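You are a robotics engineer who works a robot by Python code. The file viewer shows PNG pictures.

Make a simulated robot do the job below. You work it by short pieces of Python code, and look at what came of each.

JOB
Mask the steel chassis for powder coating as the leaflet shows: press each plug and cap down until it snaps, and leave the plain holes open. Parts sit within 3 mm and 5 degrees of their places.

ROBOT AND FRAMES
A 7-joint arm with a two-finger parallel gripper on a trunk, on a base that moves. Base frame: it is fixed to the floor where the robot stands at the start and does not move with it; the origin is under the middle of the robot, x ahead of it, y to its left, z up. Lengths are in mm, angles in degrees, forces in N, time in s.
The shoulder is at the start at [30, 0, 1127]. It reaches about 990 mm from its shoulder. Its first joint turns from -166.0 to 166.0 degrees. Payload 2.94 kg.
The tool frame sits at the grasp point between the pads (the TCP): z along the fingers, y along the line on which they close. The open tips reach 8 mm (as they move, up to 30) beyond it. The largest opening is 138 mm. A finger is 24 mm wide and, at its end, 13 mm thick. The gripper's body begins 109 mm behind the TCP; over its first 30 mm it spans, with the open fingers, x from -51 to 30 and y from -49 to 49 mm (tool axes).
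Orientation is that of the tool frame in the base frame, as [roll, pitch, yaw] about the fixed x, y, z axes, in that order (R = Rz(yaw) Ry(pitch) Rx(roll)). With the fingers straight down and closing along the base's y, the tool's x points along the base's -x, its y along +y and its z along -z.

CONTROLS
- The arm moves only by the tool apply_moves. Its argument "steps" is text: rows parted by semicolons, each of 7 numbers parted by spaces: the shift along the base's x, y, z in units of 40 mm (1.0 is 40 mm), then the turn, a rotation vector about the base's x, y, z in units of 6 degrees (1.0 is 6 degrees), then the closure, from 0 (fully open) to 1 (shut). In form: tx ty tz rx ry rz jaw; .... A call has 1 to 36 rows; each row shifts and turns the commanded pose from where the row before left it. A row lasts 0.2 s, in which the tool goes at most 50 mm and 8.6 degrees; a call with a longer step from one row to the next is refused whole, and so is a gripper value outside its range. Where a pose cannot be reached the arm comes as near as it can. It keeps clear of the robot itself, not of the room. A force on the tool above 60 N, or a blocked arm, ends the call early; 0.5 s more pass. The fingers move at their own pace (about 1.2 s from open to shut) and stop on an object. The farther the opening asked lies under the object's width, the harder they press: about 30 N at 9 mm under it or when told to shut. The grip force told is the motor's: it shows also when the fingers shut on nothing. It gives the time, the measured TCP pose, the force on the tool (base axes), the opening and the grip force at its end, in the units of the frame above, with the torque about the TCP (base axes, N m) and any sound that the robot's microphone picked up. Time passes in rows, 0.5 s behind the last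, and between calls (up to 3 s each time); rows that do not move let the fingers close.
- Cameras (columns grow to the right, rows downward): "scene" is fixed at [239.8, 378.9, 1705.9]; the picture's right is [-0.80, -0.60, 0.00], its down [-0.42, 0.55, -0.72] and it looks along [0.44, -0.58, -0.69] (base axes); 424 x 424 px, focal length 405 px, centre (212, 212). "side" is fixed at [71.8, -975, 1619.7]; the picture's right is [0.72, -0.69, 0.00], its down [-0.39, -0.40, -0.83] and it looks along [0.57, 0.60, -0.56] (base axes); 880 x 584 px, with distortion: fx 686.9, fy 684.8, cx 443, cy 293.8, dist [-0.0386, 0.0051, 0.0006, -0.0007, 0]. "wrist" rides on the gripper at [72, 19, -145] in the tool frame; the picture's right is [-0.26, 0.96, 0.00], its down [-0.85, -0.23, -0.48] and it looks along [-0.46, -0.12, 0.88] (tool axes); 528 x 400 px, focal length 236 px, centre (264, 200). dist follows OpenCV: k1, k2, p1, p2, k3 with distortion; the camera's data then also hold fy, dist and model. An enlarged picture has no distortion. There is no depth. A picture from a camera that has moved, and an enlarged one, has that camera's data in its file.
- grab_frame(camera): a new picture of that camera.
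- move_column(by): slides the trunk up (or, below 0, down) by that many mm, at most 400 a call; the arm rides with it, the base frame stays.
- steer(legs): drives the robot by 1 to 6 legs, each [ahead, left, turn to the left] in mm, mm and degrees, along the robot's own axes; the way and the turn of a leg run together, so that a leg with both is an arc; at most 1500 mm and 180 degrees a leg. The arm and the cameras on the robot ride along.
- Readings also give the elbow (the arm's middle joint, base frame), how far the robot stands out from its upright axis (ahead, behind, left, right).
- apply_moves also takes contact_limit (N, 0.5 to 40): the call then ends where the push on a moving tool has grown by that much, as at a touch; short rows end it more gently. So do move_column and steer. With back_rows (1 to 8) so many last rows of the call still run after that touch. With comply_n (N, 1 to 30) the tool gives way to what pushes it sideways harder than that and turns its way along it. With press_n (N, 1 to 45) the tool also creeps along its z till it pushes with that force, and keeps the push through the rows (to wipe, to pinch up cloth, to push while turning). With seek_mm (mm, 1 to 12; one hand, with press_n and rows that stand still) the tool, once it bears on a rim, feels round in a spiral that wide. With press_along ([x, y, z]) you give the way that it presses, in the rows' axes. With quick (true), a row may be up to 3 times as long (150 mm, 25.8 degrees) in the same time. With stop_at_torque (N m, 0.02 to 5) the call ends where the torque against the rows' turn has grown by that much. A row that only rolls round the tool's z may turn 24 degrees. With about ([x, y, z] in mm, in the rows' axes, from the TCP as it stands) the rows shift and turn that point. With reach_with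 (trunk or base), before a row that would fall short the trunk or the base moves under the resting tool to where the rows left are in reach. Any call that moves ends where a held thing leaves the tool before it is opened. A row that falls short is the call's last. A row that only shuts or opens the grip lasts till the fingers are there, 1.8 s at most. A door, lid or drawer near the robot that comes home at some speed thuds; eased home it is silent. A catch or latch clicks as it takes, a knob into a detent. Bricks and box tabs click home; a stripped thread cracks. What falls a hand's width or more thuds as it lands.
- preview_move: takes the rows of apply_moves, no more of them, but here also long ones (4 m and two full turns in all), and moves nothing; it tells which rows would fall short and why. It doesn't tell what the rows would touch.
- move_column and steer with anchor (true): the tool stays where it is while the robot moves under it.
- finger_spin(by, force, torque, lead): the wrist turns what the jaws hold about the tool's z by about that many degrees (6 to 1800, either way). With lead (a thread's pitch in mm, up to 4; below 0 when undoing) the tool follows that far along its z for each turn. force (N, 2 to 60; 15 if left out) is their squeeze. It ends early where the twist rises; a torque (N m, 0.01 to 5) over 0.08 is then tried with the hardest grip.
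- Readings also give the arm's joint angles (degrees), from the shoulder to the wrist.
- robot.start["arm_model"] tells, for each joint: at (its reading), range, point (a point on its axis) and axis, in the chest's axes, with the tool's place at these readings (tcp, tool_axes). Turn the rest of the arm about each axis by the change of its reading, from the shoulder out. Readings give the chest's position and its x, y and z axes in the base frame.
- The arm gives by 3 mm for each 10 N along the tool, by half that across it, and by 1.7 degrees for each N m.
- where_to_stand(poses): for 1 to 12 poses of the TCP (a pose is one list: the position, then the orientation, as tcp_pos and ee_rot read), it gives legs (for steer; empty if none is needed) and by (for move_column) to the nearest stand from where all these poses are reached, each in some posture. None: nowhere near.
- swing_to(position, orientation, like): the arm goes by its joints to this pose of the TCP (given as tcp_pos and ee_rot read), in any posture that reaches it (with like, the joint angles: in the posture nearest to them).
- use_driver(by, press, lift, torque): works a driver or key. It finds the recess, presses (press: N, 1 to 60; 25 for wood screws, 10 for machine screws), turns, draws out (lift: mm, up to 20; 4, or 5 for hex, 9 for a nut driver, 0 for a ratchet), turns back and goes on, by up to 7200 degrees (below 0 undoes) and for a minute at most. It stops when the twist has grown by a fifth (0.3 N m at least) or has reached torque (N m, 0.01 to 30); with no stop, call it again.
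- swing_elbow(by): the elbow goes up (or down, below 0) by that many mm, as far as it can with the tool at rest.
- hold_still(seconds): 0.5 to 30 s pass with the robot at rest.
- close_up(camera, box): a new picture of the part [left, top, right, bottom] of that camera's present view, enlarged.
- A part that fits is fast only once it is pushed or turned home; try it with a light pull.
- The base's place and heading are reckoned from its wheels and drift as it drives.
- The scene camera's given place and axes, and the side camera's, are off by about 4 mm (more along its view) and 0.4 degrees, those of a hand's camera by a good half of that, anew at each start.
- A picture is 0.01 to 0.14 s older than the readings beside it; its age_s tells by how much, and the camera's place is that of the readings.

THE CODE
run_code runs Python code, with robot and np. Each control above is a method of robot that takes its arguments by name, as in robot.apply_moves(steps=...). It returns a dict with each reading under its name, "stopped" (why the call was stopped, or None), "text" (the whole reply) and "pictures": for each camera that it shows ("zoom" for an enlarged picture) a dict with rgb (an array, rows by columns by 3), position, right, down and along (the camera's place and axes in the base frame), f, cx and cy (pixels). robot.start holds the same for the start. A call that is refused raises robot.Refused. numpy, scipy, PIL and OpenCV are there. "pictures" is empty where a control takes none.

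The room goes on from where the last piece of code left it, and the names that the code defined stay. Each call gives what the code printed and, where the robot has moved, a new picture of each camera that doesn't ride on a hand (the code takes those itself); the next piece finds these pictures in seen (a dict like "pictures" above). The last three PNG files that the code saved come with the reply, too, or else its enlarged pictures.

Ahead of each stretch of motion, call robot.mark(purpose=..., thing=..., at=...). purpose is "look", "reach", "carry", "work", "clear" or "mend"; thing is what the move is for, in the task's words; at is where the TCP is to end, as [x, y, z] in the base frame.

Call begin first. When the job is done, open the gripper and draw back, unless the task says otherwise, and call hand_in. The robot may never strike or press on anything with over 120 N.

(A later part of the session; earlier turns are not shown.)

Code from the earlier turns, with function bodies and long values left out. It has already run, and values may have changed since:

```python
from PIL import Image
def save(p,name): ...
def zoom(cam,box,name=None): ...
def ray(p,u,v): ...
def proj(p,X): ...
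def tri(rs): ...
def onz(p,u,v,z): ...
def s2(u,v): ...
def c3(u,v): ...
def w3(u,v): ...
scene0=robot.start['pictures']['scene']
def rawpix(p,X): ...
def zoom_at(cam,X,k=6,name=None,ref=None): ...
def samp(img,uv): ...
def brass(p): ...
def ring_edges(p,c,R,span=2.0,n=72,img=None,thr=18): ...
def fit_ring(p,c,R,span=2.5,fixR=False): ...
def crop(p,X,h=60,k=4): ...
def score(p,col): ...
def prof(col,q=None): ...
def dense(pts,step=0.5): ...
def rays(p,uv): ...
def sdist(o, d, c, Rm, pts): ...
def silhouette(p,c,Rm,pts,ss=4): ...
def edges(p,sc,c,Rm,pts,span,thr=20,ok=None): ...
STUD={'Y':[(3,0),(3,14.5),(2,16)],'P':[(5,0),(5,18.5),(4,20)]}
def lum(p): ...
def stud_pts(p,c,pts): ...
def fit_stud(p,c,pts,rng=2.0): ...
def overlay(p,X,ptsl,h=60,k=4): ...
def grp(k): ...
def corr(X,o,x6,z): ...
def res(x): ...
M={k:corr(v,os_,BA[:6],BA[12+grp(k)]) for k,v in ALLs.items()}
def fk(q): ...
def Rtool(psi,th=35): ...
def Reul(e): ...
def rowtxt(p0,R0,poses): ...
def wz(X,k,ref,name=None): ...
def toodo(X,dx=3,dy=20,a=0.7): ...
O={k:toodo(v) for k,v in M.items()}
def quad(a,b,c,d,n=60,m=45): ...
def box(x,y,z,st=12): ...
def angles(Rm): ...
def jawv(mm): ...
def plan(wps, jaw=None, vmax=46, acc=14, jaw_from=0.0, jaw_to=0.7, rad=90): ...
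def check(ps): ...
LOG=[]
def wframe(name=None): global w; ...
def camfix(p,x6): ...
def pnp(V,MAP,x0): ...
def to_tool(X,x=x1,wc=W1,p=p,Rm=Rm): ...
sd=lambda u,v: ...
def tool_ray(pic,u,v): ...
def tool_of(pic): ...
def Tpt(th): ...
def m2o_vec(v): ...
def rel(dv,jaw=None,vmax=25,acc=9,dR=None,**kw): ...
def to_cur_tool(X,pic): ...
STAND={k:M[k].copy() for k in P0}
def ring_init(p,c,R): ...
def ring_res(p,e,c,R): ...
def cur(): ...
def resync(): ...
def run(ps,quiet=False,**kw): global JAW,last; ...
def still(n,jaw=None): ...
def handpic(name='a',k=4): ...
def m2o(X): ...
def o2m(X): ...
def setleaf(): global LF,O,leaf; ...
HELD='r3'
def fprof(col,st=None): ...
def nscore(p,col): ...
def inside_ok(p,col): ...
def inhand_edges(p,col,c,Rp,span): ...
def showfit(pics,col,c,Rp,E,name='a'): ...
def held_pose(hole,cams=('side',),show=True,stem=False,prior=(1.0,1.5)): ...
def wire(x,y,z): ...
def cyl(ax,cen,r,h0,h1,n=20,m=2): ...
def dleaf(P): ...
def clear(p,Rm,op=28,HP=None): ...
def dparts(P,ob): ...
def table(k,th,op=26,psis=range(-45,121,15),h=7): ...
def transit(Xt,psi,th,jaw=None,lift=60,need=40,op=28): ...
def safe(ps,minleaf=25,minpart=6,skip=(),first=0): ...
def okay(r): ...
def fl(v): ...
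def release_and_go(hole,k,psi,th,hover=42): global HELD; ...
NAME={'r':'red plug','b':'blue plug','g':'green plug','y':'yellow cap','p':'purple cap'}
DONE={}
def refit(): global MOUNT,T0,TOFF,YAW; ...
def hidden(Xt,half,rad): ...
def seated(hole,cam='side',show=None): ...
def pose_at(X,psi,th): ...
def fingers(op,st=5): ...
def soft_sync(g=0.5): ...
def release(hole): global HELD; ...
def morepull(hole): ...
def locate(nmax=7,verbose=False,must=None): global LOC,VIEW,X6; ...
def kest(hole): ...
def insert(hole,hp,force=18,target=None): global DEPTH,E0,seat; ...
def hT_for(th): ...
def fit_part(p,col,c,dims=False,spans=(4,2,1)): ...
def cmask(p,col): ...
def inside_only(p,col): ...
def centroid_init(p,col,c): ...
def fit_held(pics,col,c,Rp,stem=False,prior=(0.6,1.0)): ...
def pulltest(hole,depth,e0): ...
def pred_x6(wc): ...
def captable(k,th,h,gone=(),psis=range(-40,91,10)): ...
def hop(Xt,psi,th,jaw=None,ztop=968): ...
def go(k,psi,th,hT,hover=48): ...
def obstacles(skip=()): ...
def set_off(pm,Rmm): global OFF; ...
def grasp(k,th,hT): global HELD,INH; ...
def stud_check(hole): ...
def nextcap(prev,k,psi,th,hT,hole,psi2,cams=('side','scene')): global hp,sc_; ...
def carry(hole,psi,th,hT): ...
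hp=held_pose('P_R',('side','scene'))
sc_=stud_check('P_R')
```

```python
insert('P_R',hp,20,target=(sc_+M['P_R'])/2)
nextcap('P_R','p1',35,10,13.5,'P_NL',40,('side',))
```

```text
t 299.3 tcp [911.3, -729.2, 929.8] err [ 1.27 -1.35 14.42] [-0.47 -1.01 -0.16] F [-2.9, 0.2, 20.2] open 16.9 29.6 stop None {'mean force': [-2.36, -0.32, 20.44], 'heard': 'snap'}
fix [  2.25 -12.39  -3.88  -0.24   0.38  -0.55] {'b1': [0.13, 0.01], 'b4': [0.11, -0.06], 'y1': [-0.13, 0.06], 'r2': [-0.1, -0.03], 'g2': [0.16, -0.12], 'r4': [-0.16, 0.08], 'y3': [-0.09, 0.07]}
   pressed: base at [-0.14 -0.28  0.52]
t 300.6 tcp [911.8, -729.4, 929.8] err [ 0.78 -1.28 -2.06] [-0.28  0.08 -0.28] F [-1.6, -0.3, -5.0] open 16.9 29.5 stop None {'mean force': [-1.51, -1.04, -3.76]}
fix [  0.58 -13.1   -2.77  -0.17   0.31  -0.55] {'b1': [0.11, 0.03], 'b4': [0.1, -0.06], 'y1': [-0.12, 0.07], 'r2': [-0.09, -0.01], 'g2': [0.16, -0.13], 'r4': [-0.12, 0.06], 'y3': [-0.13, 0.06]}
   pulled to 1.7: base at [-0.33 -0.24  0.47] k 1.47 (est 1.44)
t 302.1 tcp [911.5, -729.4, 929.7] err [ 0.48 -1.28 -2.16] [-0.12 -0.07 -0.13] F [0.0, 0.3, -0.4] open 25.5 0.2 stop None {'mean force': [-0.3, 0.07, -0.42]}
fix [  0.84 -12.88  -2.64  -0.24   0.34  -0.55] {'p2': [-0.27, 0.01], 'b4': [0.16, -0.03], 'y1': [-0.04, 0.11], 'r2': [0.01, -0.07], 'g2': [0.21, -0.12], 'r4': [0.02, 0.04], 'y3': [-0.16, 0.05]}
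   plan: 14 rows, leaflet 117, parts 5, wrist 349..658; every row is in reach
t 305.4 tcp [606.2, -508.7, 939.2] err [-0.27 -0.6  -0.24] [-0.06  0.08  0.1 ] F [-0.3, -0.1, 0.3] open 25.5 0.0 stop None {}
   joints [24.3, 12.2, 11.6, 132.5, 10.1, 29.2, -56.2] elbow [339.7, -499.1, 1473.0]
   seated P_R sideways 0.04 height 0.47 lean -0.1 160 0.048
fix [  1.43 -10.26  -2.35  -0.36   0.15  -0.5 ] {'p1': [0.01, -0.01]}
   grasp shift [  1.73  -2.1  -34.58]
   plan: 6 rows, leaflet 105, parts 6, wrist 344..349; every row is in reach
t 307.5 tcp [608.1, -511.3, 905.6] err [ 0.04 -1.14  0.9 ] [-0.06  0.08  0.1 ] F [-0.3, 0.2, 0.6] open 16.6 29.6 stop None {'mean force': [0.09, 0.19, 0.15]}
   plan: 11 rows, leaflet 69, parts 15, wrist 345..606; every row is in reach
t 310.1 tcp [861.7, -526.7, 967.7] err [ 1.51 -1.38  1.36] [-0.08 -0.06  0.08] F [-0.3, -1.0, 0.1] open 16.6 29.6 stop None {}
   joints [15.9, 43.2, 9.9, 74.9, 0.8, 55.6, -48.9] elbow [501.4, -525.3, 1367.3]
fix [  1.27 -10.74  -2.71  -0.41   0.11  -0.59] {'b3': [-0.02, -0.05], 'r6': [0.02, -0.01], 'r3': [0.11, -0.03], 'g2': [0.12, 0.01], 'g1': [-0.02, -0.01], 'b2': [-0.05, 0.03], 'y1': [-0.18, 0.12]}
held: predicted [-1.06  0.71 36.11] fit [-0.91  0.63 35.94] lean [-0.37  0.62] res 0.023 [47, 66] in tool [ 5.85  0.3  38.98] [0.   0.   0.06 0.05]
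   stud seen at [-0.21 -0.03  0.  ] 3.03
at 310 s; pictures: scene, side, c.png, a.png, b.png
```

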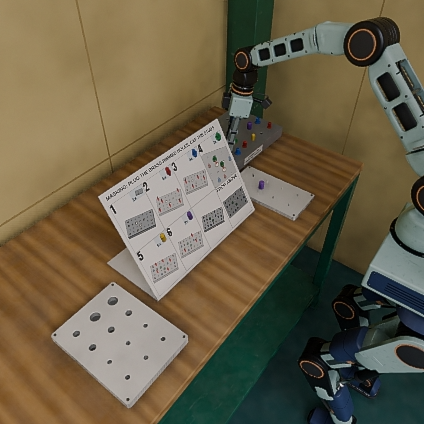

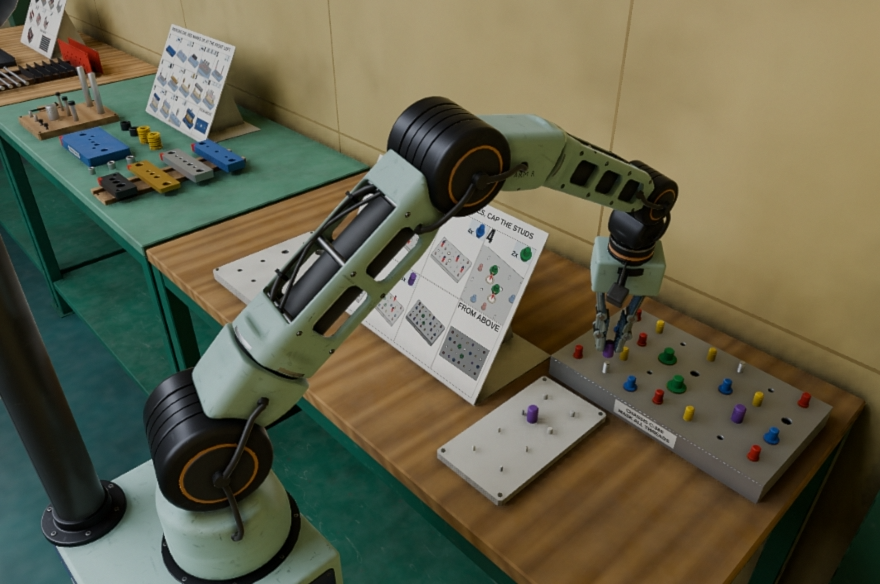

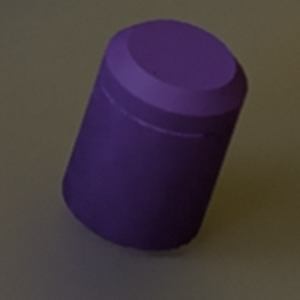

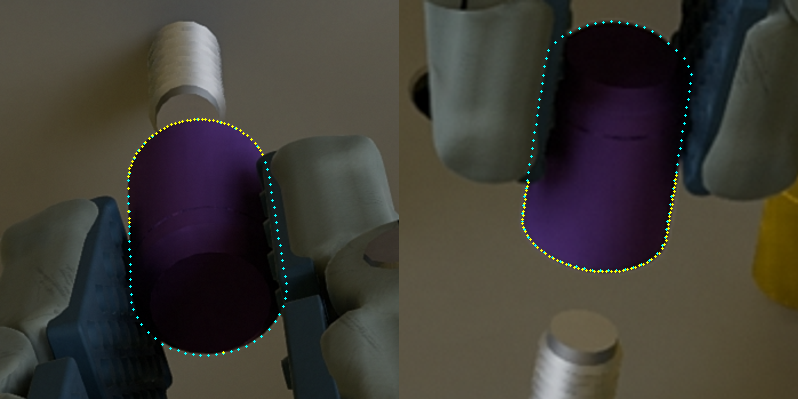

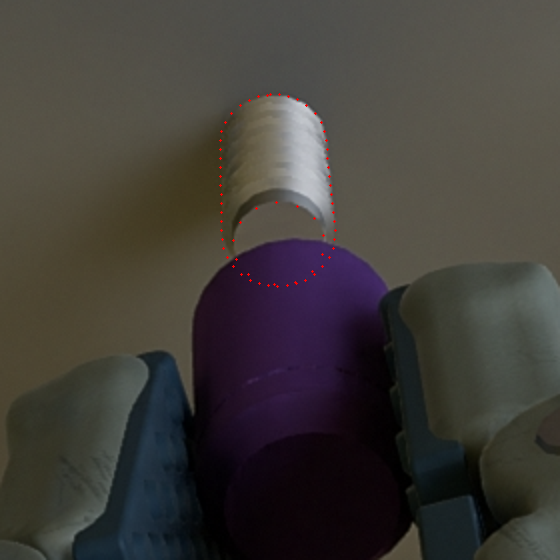

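```python
STAND['p2'][2]=M['P_R'][2]+.47
insert('P_NL',hp,20,target=(sc_+M['P_NL'])/2)
nextcap('P_NL','p3',28,31,13,'P_F',-8,('side','scene'))
```

```text
t 312.8 tcp [860.9, -527.9, 932.8] err [ 0.07 -0.99 13.27] [-0.06 -0.7  -0.09] F [-0.4, -0.2, 22.7] open 16.6 29.7 stop None {'mean force': [-0.34, 0.36, 21.42], 'heard': 'snap'}
fix [  0.75 -11.61  -3.28  -0.4    0.08  -0.56] {'b3': [0.01, -0.04], 'r6': [0.05, 0.01], 'r3': [0.08, -0.01], 'g2': [0.1, 0.02], 'g1': [-0.05, -0.01], 'b2': [-0.07, 0.03], 'y1': [-0.14, 0.04]}
   pressed: base at [-0.04 -0.27  0.66]
t 314.1 tcp [861.2, -527.8, 932.8] err [-0.25 -1.42 -0.37] [-0.23 -0.19 -0.05] F [2.2, -2.1, -2.0] open 16.6 29.4 stop None {'mean force': [2.06, -1.72, -1.64]}
fix [  1.45 -13.52  -3.71  -0.5    0.14  -0.61] {'b3': [0.03, 0.01], 'r3': [0.07, 0.02], 'g2': [0.12, -0.03], 'g1': [0.01, -0.07], 'b2': [0.0, -0.03], 'y1': [-0.19, 0.02], 'y3': [-0.08, 0.13]}
   pulled to 1.9: base at [-0.15 -0.24  0.65] k 1.69 (est 1.83)
t 314.7 tcp [861.6, -525.4, 933.6] err [0.15 0.98 0.43] [ 0.14 -0.01  0.02] F [-0.3, 0.0, 0.0] open 25.9 0.0 stop None {'mean force': [0.84, -0.79, -0.65]}
fix [  2.88 -11.22  -2.84  -0.29   0.19  -0.57] {'p1': [-0.23, -0.01], 'b3': [0.11, -0.02], 'r3': [0.14, -0.01], 'g2': [0.11, 0.02], 'g1': [-0.06, -0.05], 'b2': [0.06, -0.0], 'y1': [-0.14, 0.09]}
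   plan: 9 rows, leaflet 60, parts 3, wrist 362..605; every row is in reach
t 316.9 tcp [703.6, -501.2, 938.8] err [ 0.01 -0.12 -0.16] [-0.08 -0.04  0.05] F [-0.7, -0.6, 0.0] open 25.9 0.1 stop None {}
   joints [52.2, 23.9, 38.4, 130.0, 40.5, 11.4, -85.2] elbow [360.2, -579.8, 1444.8]
   seated P_NL sideways 0.04 height 0.51 lean -0.1 160 0.054
fix [  2.18 -10.13  -2.3   -0.2    0.12  -0.54] {'p3': [-0.06, 0.01], 'r6': [0.23, -0.02], 'b3': [0.24, -0.08], 'r3': [0.08, 0.01], 'y1': [-0.02, 0.03], 'g2': [-0.04, 0.05]}
   grasp shift [  1.1   -1.17 -36.31]
   plan: 6 rows, leaflet 60, parts 7, wrist 361..363; every row is in reach
t 319.2 tcp [704.3, -502.3, 902.9] err [-0.18  0.09  0.18] [-0.08 -0.04  0.05] F [-0.4, -0.3, 0.3] open 16.6 29.6 stop None {'mean force': [0.05, -0.17, 0.09]}
   plan: 13 rows, leaflet 65, parts 16, wrist 361..676; every row is in reach
t 322.3 tcp [1017.9, -677.9, 967.0] err [1.74 0.33 1.63] [0.11 0.19 0.05] F [0.3, 0.0, 0.8] open 16.6 30.1 stop None {}
   joints [15.2, 60.3, -6.7, 48.3, 15.3, 41.8, -17.1] elbow [555.3, -545.4, 1277.5]
fix [  1.62 -12.62  -2.38  -0.18   0.18  -0.6 ] {'y3': [-0.01, 0.04], 'b4': [0.25, -0.08], 'y5': [-0.01, -0.0], 'r4': [-0.05, 0.21], 'p2': [-0.24, -0.03], 'y4': [0.02, -0.08]}
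held: predicted [ 0.95 -0.71 35.77] fit [ 0.33 -0.39 36.34] lean [ 0.37 -0.45] res 0.035 [90, 66, 64] in tool [12.92  0.67 35.82] [ 0.   -0.    0.05 -0.08  0.13  0.05]
   stud seen at [ 0.07 -0.11  0.  ] 2.79
at 322 s; pictures: scene, side, c.png, a.png, b.png
```

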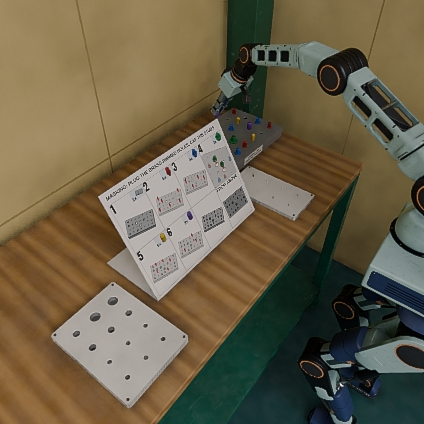

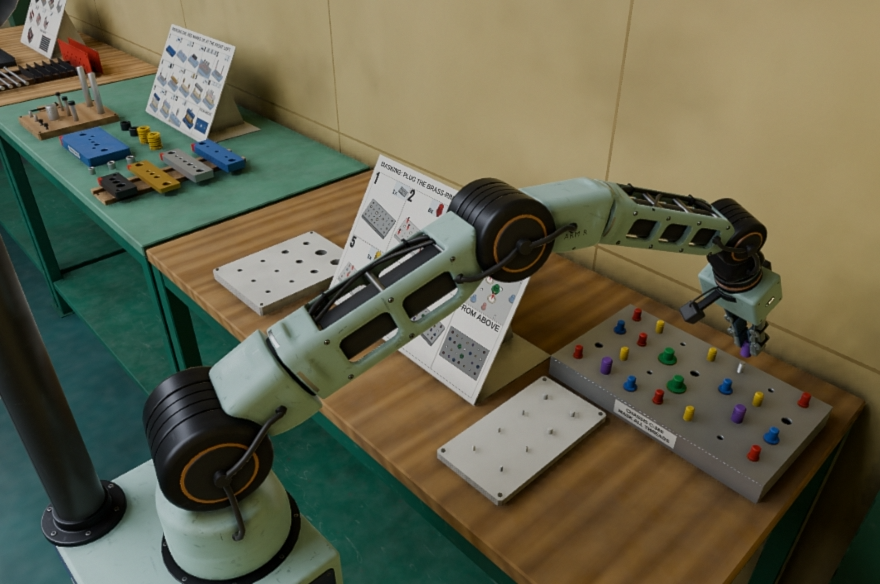

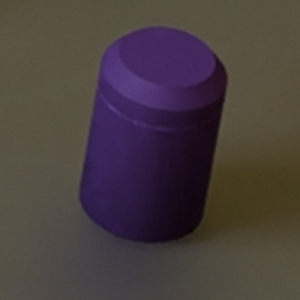

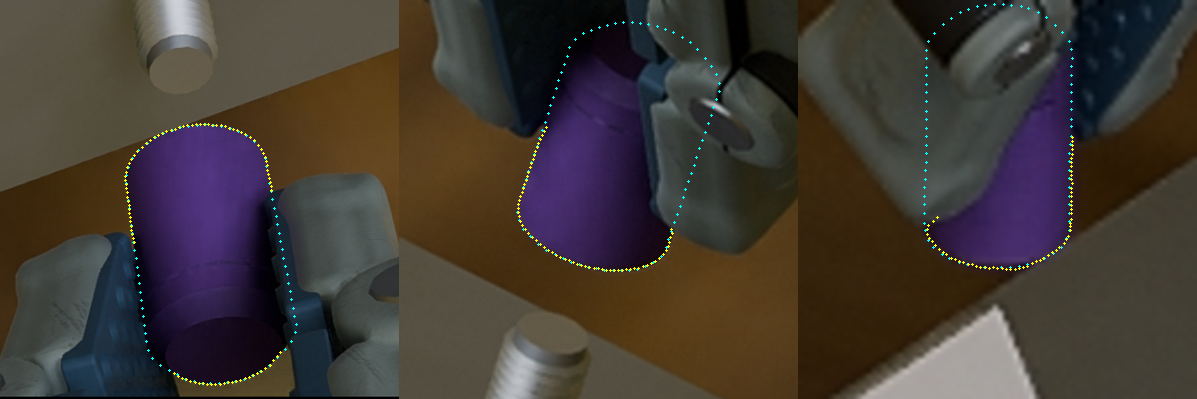

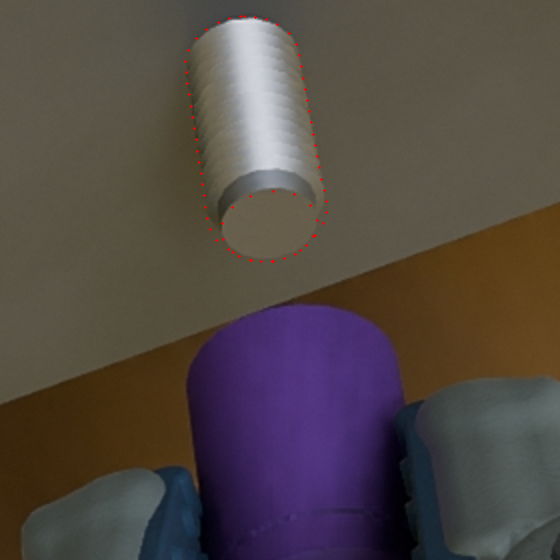

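```python
insert('P_F',hp,20,target=(sc_+M['P_F'])/2)
release('P_F'); set_off(*locate())
p,Rm=cur(); end=pose_at([640,-530,1070],-8,12)
ps=plan([(p+[0,0,80],Rm),end],None,rad=170); safe(ps,minpart=2.0)
ps=[(a,b,0.0 if a[2]>p[2]+70 else j) for a,b,j in ps]
print('open-hand leaflet clearance',min(clear(a,b,138)[0] for a,b,j in ps if j==0.0)); assert min(clear(a,b,138)[0] for a,b,j in ps if j==0.0)>40
robot.mark(purpose='clear',thing='chassis',at=fl(end[0]))
okay(run(ps))
ims=[seated(h) for h in DONE]; print(len(DONE))
Image.fromarray(np.vstack([np.hstack(ims[i:i+5]) for i in range(0,20,5)])).save('b.png')
z=zoom('side',[540,290,840,510]); Image.fromarray(z['rgb']).resize((1320,870),Image.BICUBIC).save('a.png')
print('sounds',[l['heard'] for l in LOG if l.get('heard')],'stops',[l['stopped'] for l in LOG if l['stopped']])
a=robot.grab_frame(camera='scene')['pictures']['scene']['rgb']; Image.fromarray(np.hstack([scene0['rgb'],a,np.clip(np.abs(a.astype(int)-scene0['rgb'])*3,0,255).astype(np.uint8)])).save('c.png')
```

```text
t 325.2 tcp [1015.9, -677.2, 931.0] err [ 0.42  0.48 18.75] [-0.36 -1.36  0.09] F [-1.8, 1.4, 22.6] open 16.6 29.3 stop None {'mean force': [-2.8, 1.15, 22.59], 'heard': 'snap'}
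fix [  1.82 -12.74  -2.1   -0.01   0.21  -0.6 ] {'y3': [-0.01, 0.12], 'b4': [0.2, 0.03], 'y5': [0.02, -0.02], 'r4': [-0.07, 0.19], 'g1': [0.07, -0.18], 'p2': [-0.24, -0.08], 'y4': [0.04, -0.04]}
   pressed: base at [0.31 0.09 0.01]
t 326.5 tcp [1016.8, -678.5, 930.5] err [ 0.11 -0.65 -2.03] [ 0.1   0.09 -0.05] F [1.5, 0.9, -4.0] open 16.6 29.7 stop None {'mean force': [1.61, 0.68, -3.66]}
fix [  3.71 -12.82  -2.24  -0.12   0.25  -0.63] {'y3': [0.03, 0.11], 'b4': [0.19, 0.02], 'y5': [-0.0, -0.02], 'r4': [-0.06, 0.19], 'g1': [0.06, -0.19], 'p2': [-0.24, -0.08], 'y4': [0.06, 0.0]}
   pulled to 2.9: base at [-0.11  0.21 -0.12] k 1.29 (est 1.20)
t 327.9 tcp [1017.0, -678.6, 930.9] err [ 0.31 -0.75 -1.63] [ 0.18  0.07 -0.1 ] F [0.3, -0.4, 0.4] open 25.6 0.0 stop None {'mean force': [-0.41, 0.16, -0.38]}
fix [  3.71 -12.88  -2.21  -0.1    0.23  -0.64] {'p3': [-0.1, 0.07], 'y3': [0.09, 0.09], 'b4': [0.22, -0.01], 'y5': [0.01, -0.03], 'r4': [-0.03, 0.14], 'g1': [0.14, -0.19], 'p2': [-0.25, -0.08]}
   plan: 14 rows, leaflet 133, parts 4, wrist 423..675; every row is in reach
open-hand leaflet clearance 80.42763984894786
t 331.2 tcp [638.2, -529.4, 1097.2] err [-1.33 -0.57  1.01] [ 0.19 -0.03  0.14] F [-0.3, -0.2, -0.5] open 137.9 0.0 stop None {}
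   seated R_NM sideways -0.03 height 0.38 lean 0.1 157 0.024
   seated R_NR sideways -0.01 height 0.27 lean 0.0 160 0.023
   seated R_NL sideways -0.26 height -0.98 lean -0.8 73 0.069
   seated R_ML sideways -0.08 height 0.36 lean 0.0 160 0.037
   seated R_FL sideways -0.09 height 0.38 lean -0.2 160 0.033
   seated R_FR sideways -0.09 height 0.33 lean 0.2 158 0.037
   seated B_N sideways -0.04 height 0.24 lean -0.1 160 0.038
   seated B_L sideways 0.03 height 0.21 lean 0.0 160 0.045
   seated B_R sideways -0.07 height 0.44 lean 0.2 160 0.043
   seated B_M sideways -0.09 height 0.51 lean 0.3 160 0.039
   seated G_N sideways -0.04 height 0.52 lean 0.2 160 0.042
   seated G_F sideways -0.09 height 0.22 lean 0.0 160 0.044
   seated Y_NM sideways 0.07 height 0.74 lean -0.2 160 0.024
   seated Y_NL sideways 0.04 height 0.54 lean -0.2 160 0.037
   seated Y_R sideways 0.07 height 0.52 lean -0.2 160 0.033
   seated Y_FL sideways 0.16 height 0.83 lean -0.3 160 0.020
   seated Y_FM sideways 0.09 height 0.75 lean -0.1 160 0.028
   seated P_R sideways 0.05 height 0.48 lean -0.0 160 0.047
   seated P_NL sideways 0.04 height 0.52 lean -0.1 160 0.053
   seated P_F sideways 0.05 height 0.55 lean -0.2 160 0.049
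20
sounds ['snap', 'pop', 'snap', 'snap', 'snap', 'snap', 'snap', 'snap', 'snap', 'snap', 'snap', 'snap', 'snap', 'snap', 'snap', 'snap', 'snap', 'snap', 'snap', 'snap', 'snap', 'snap'] stops []
at 331 s; pictures: scene, side, b.png, a.png, c.png
```

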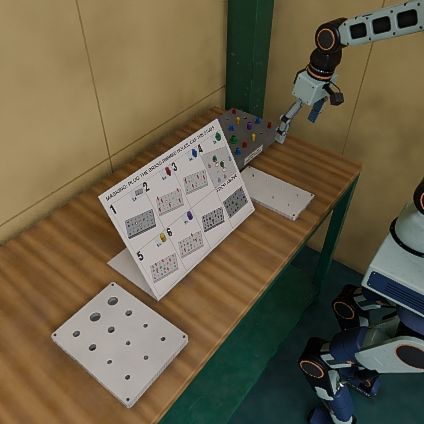

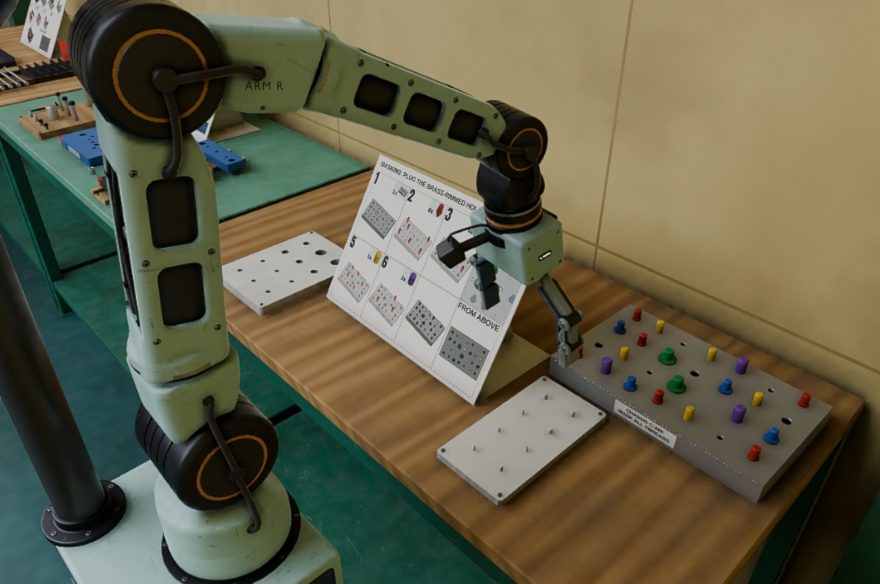

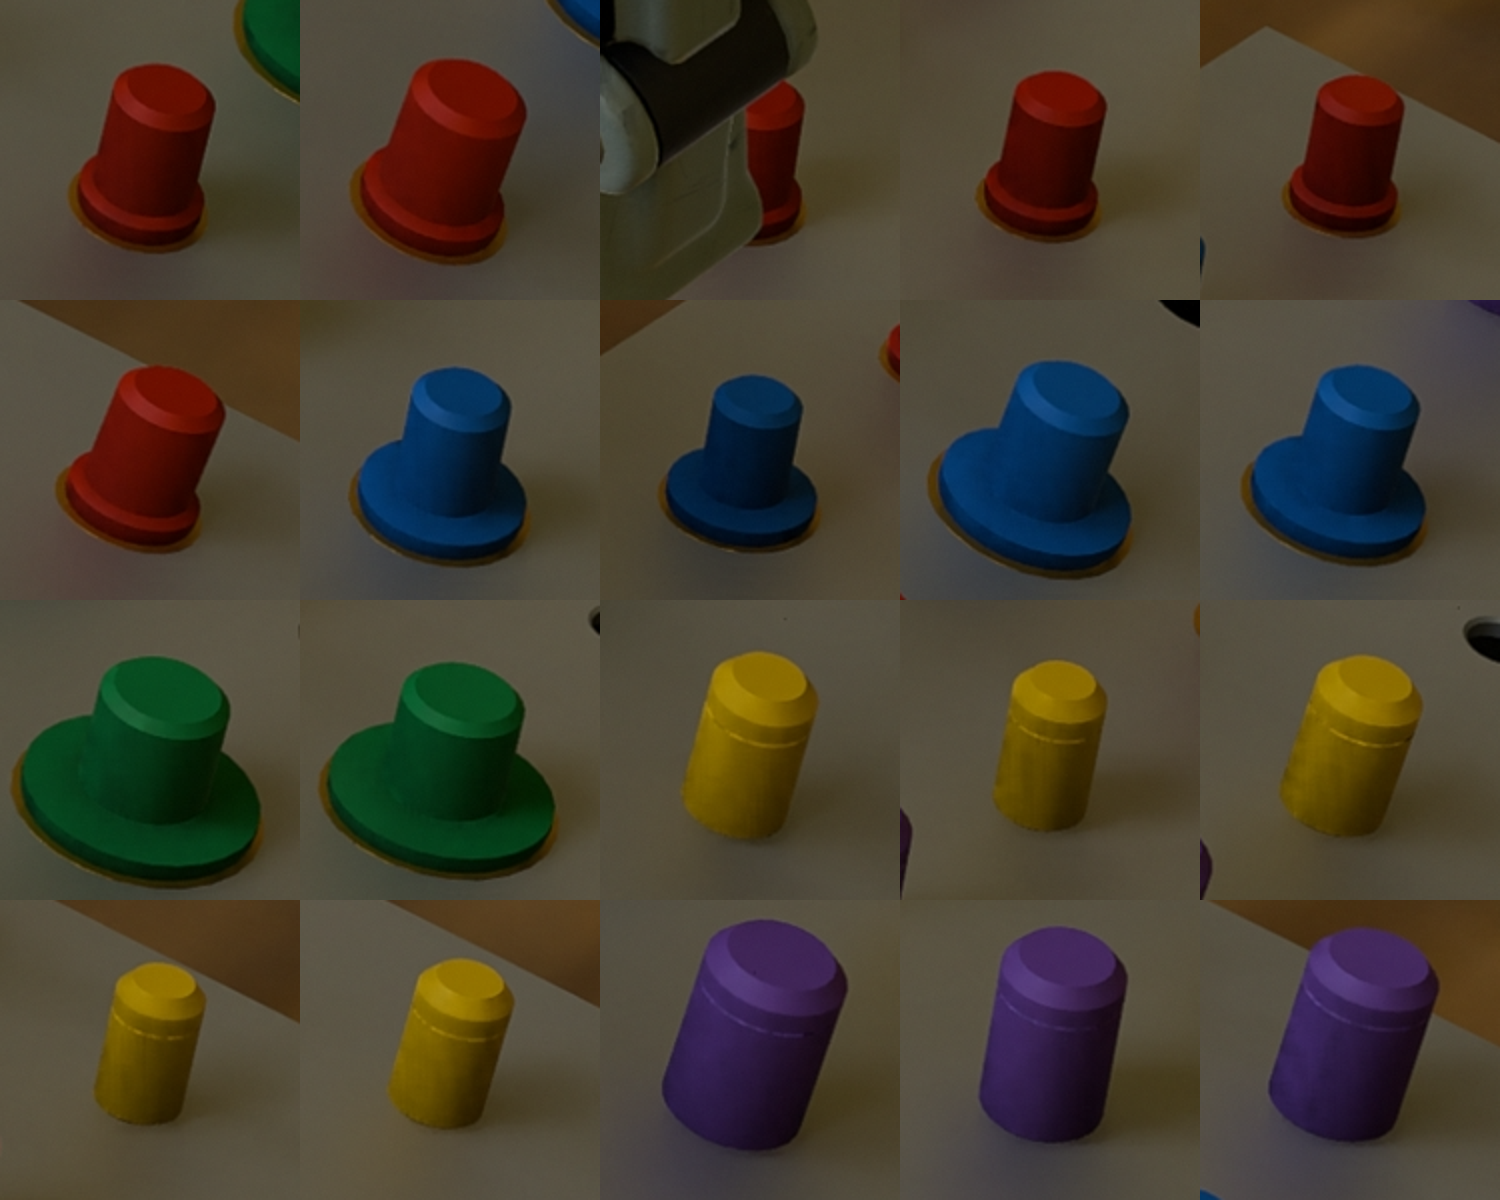

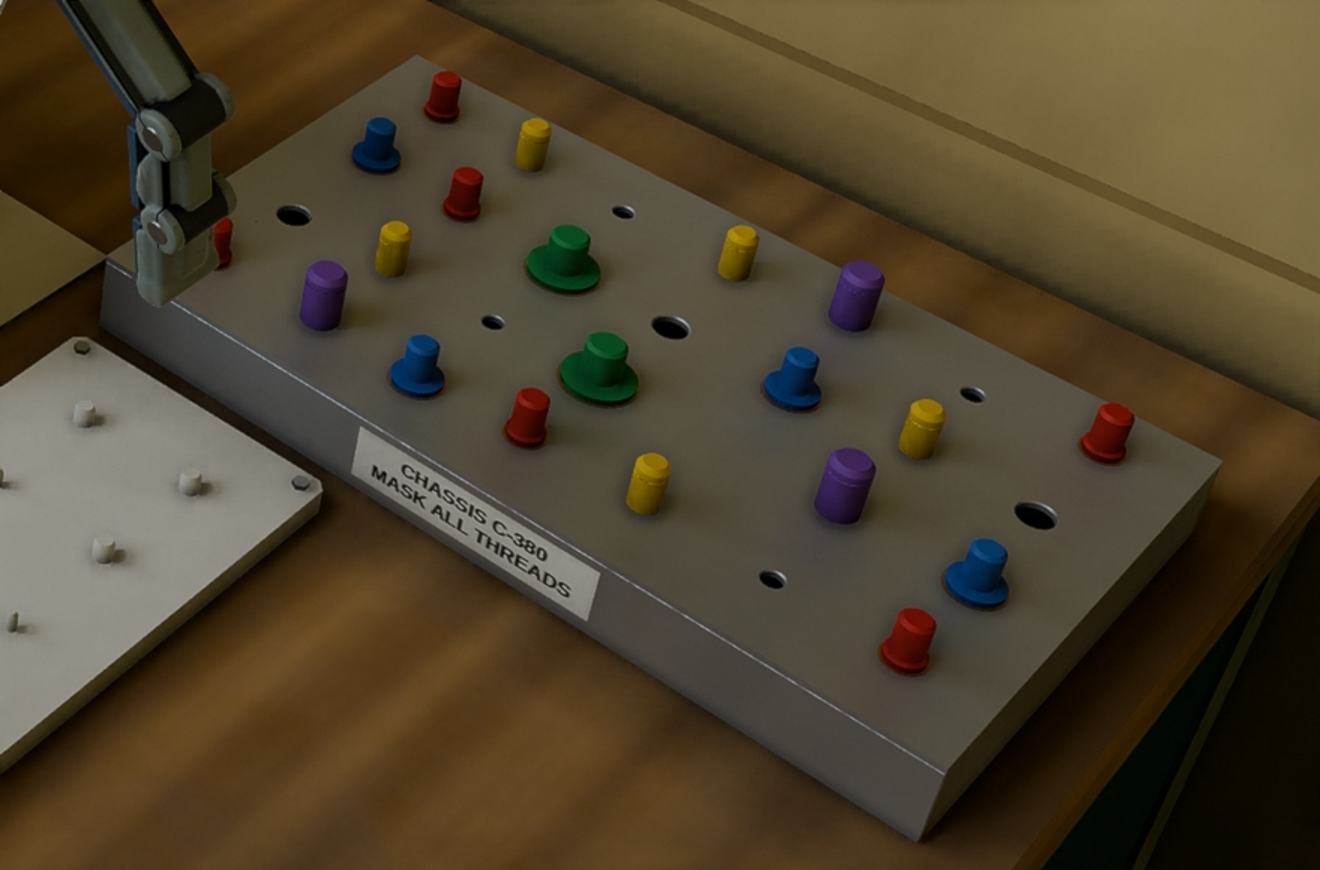

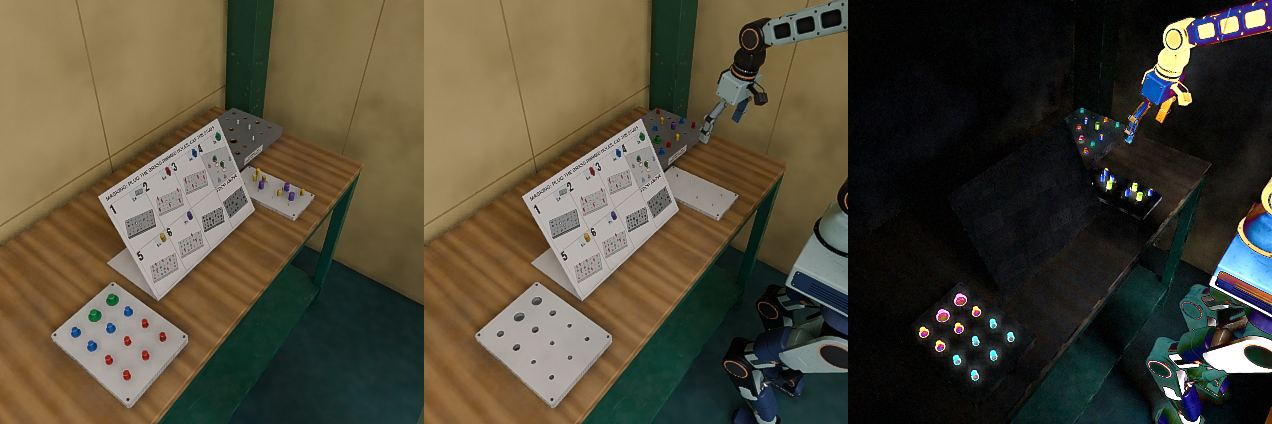

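Request:
hand_in()

```text
Handed in.
```

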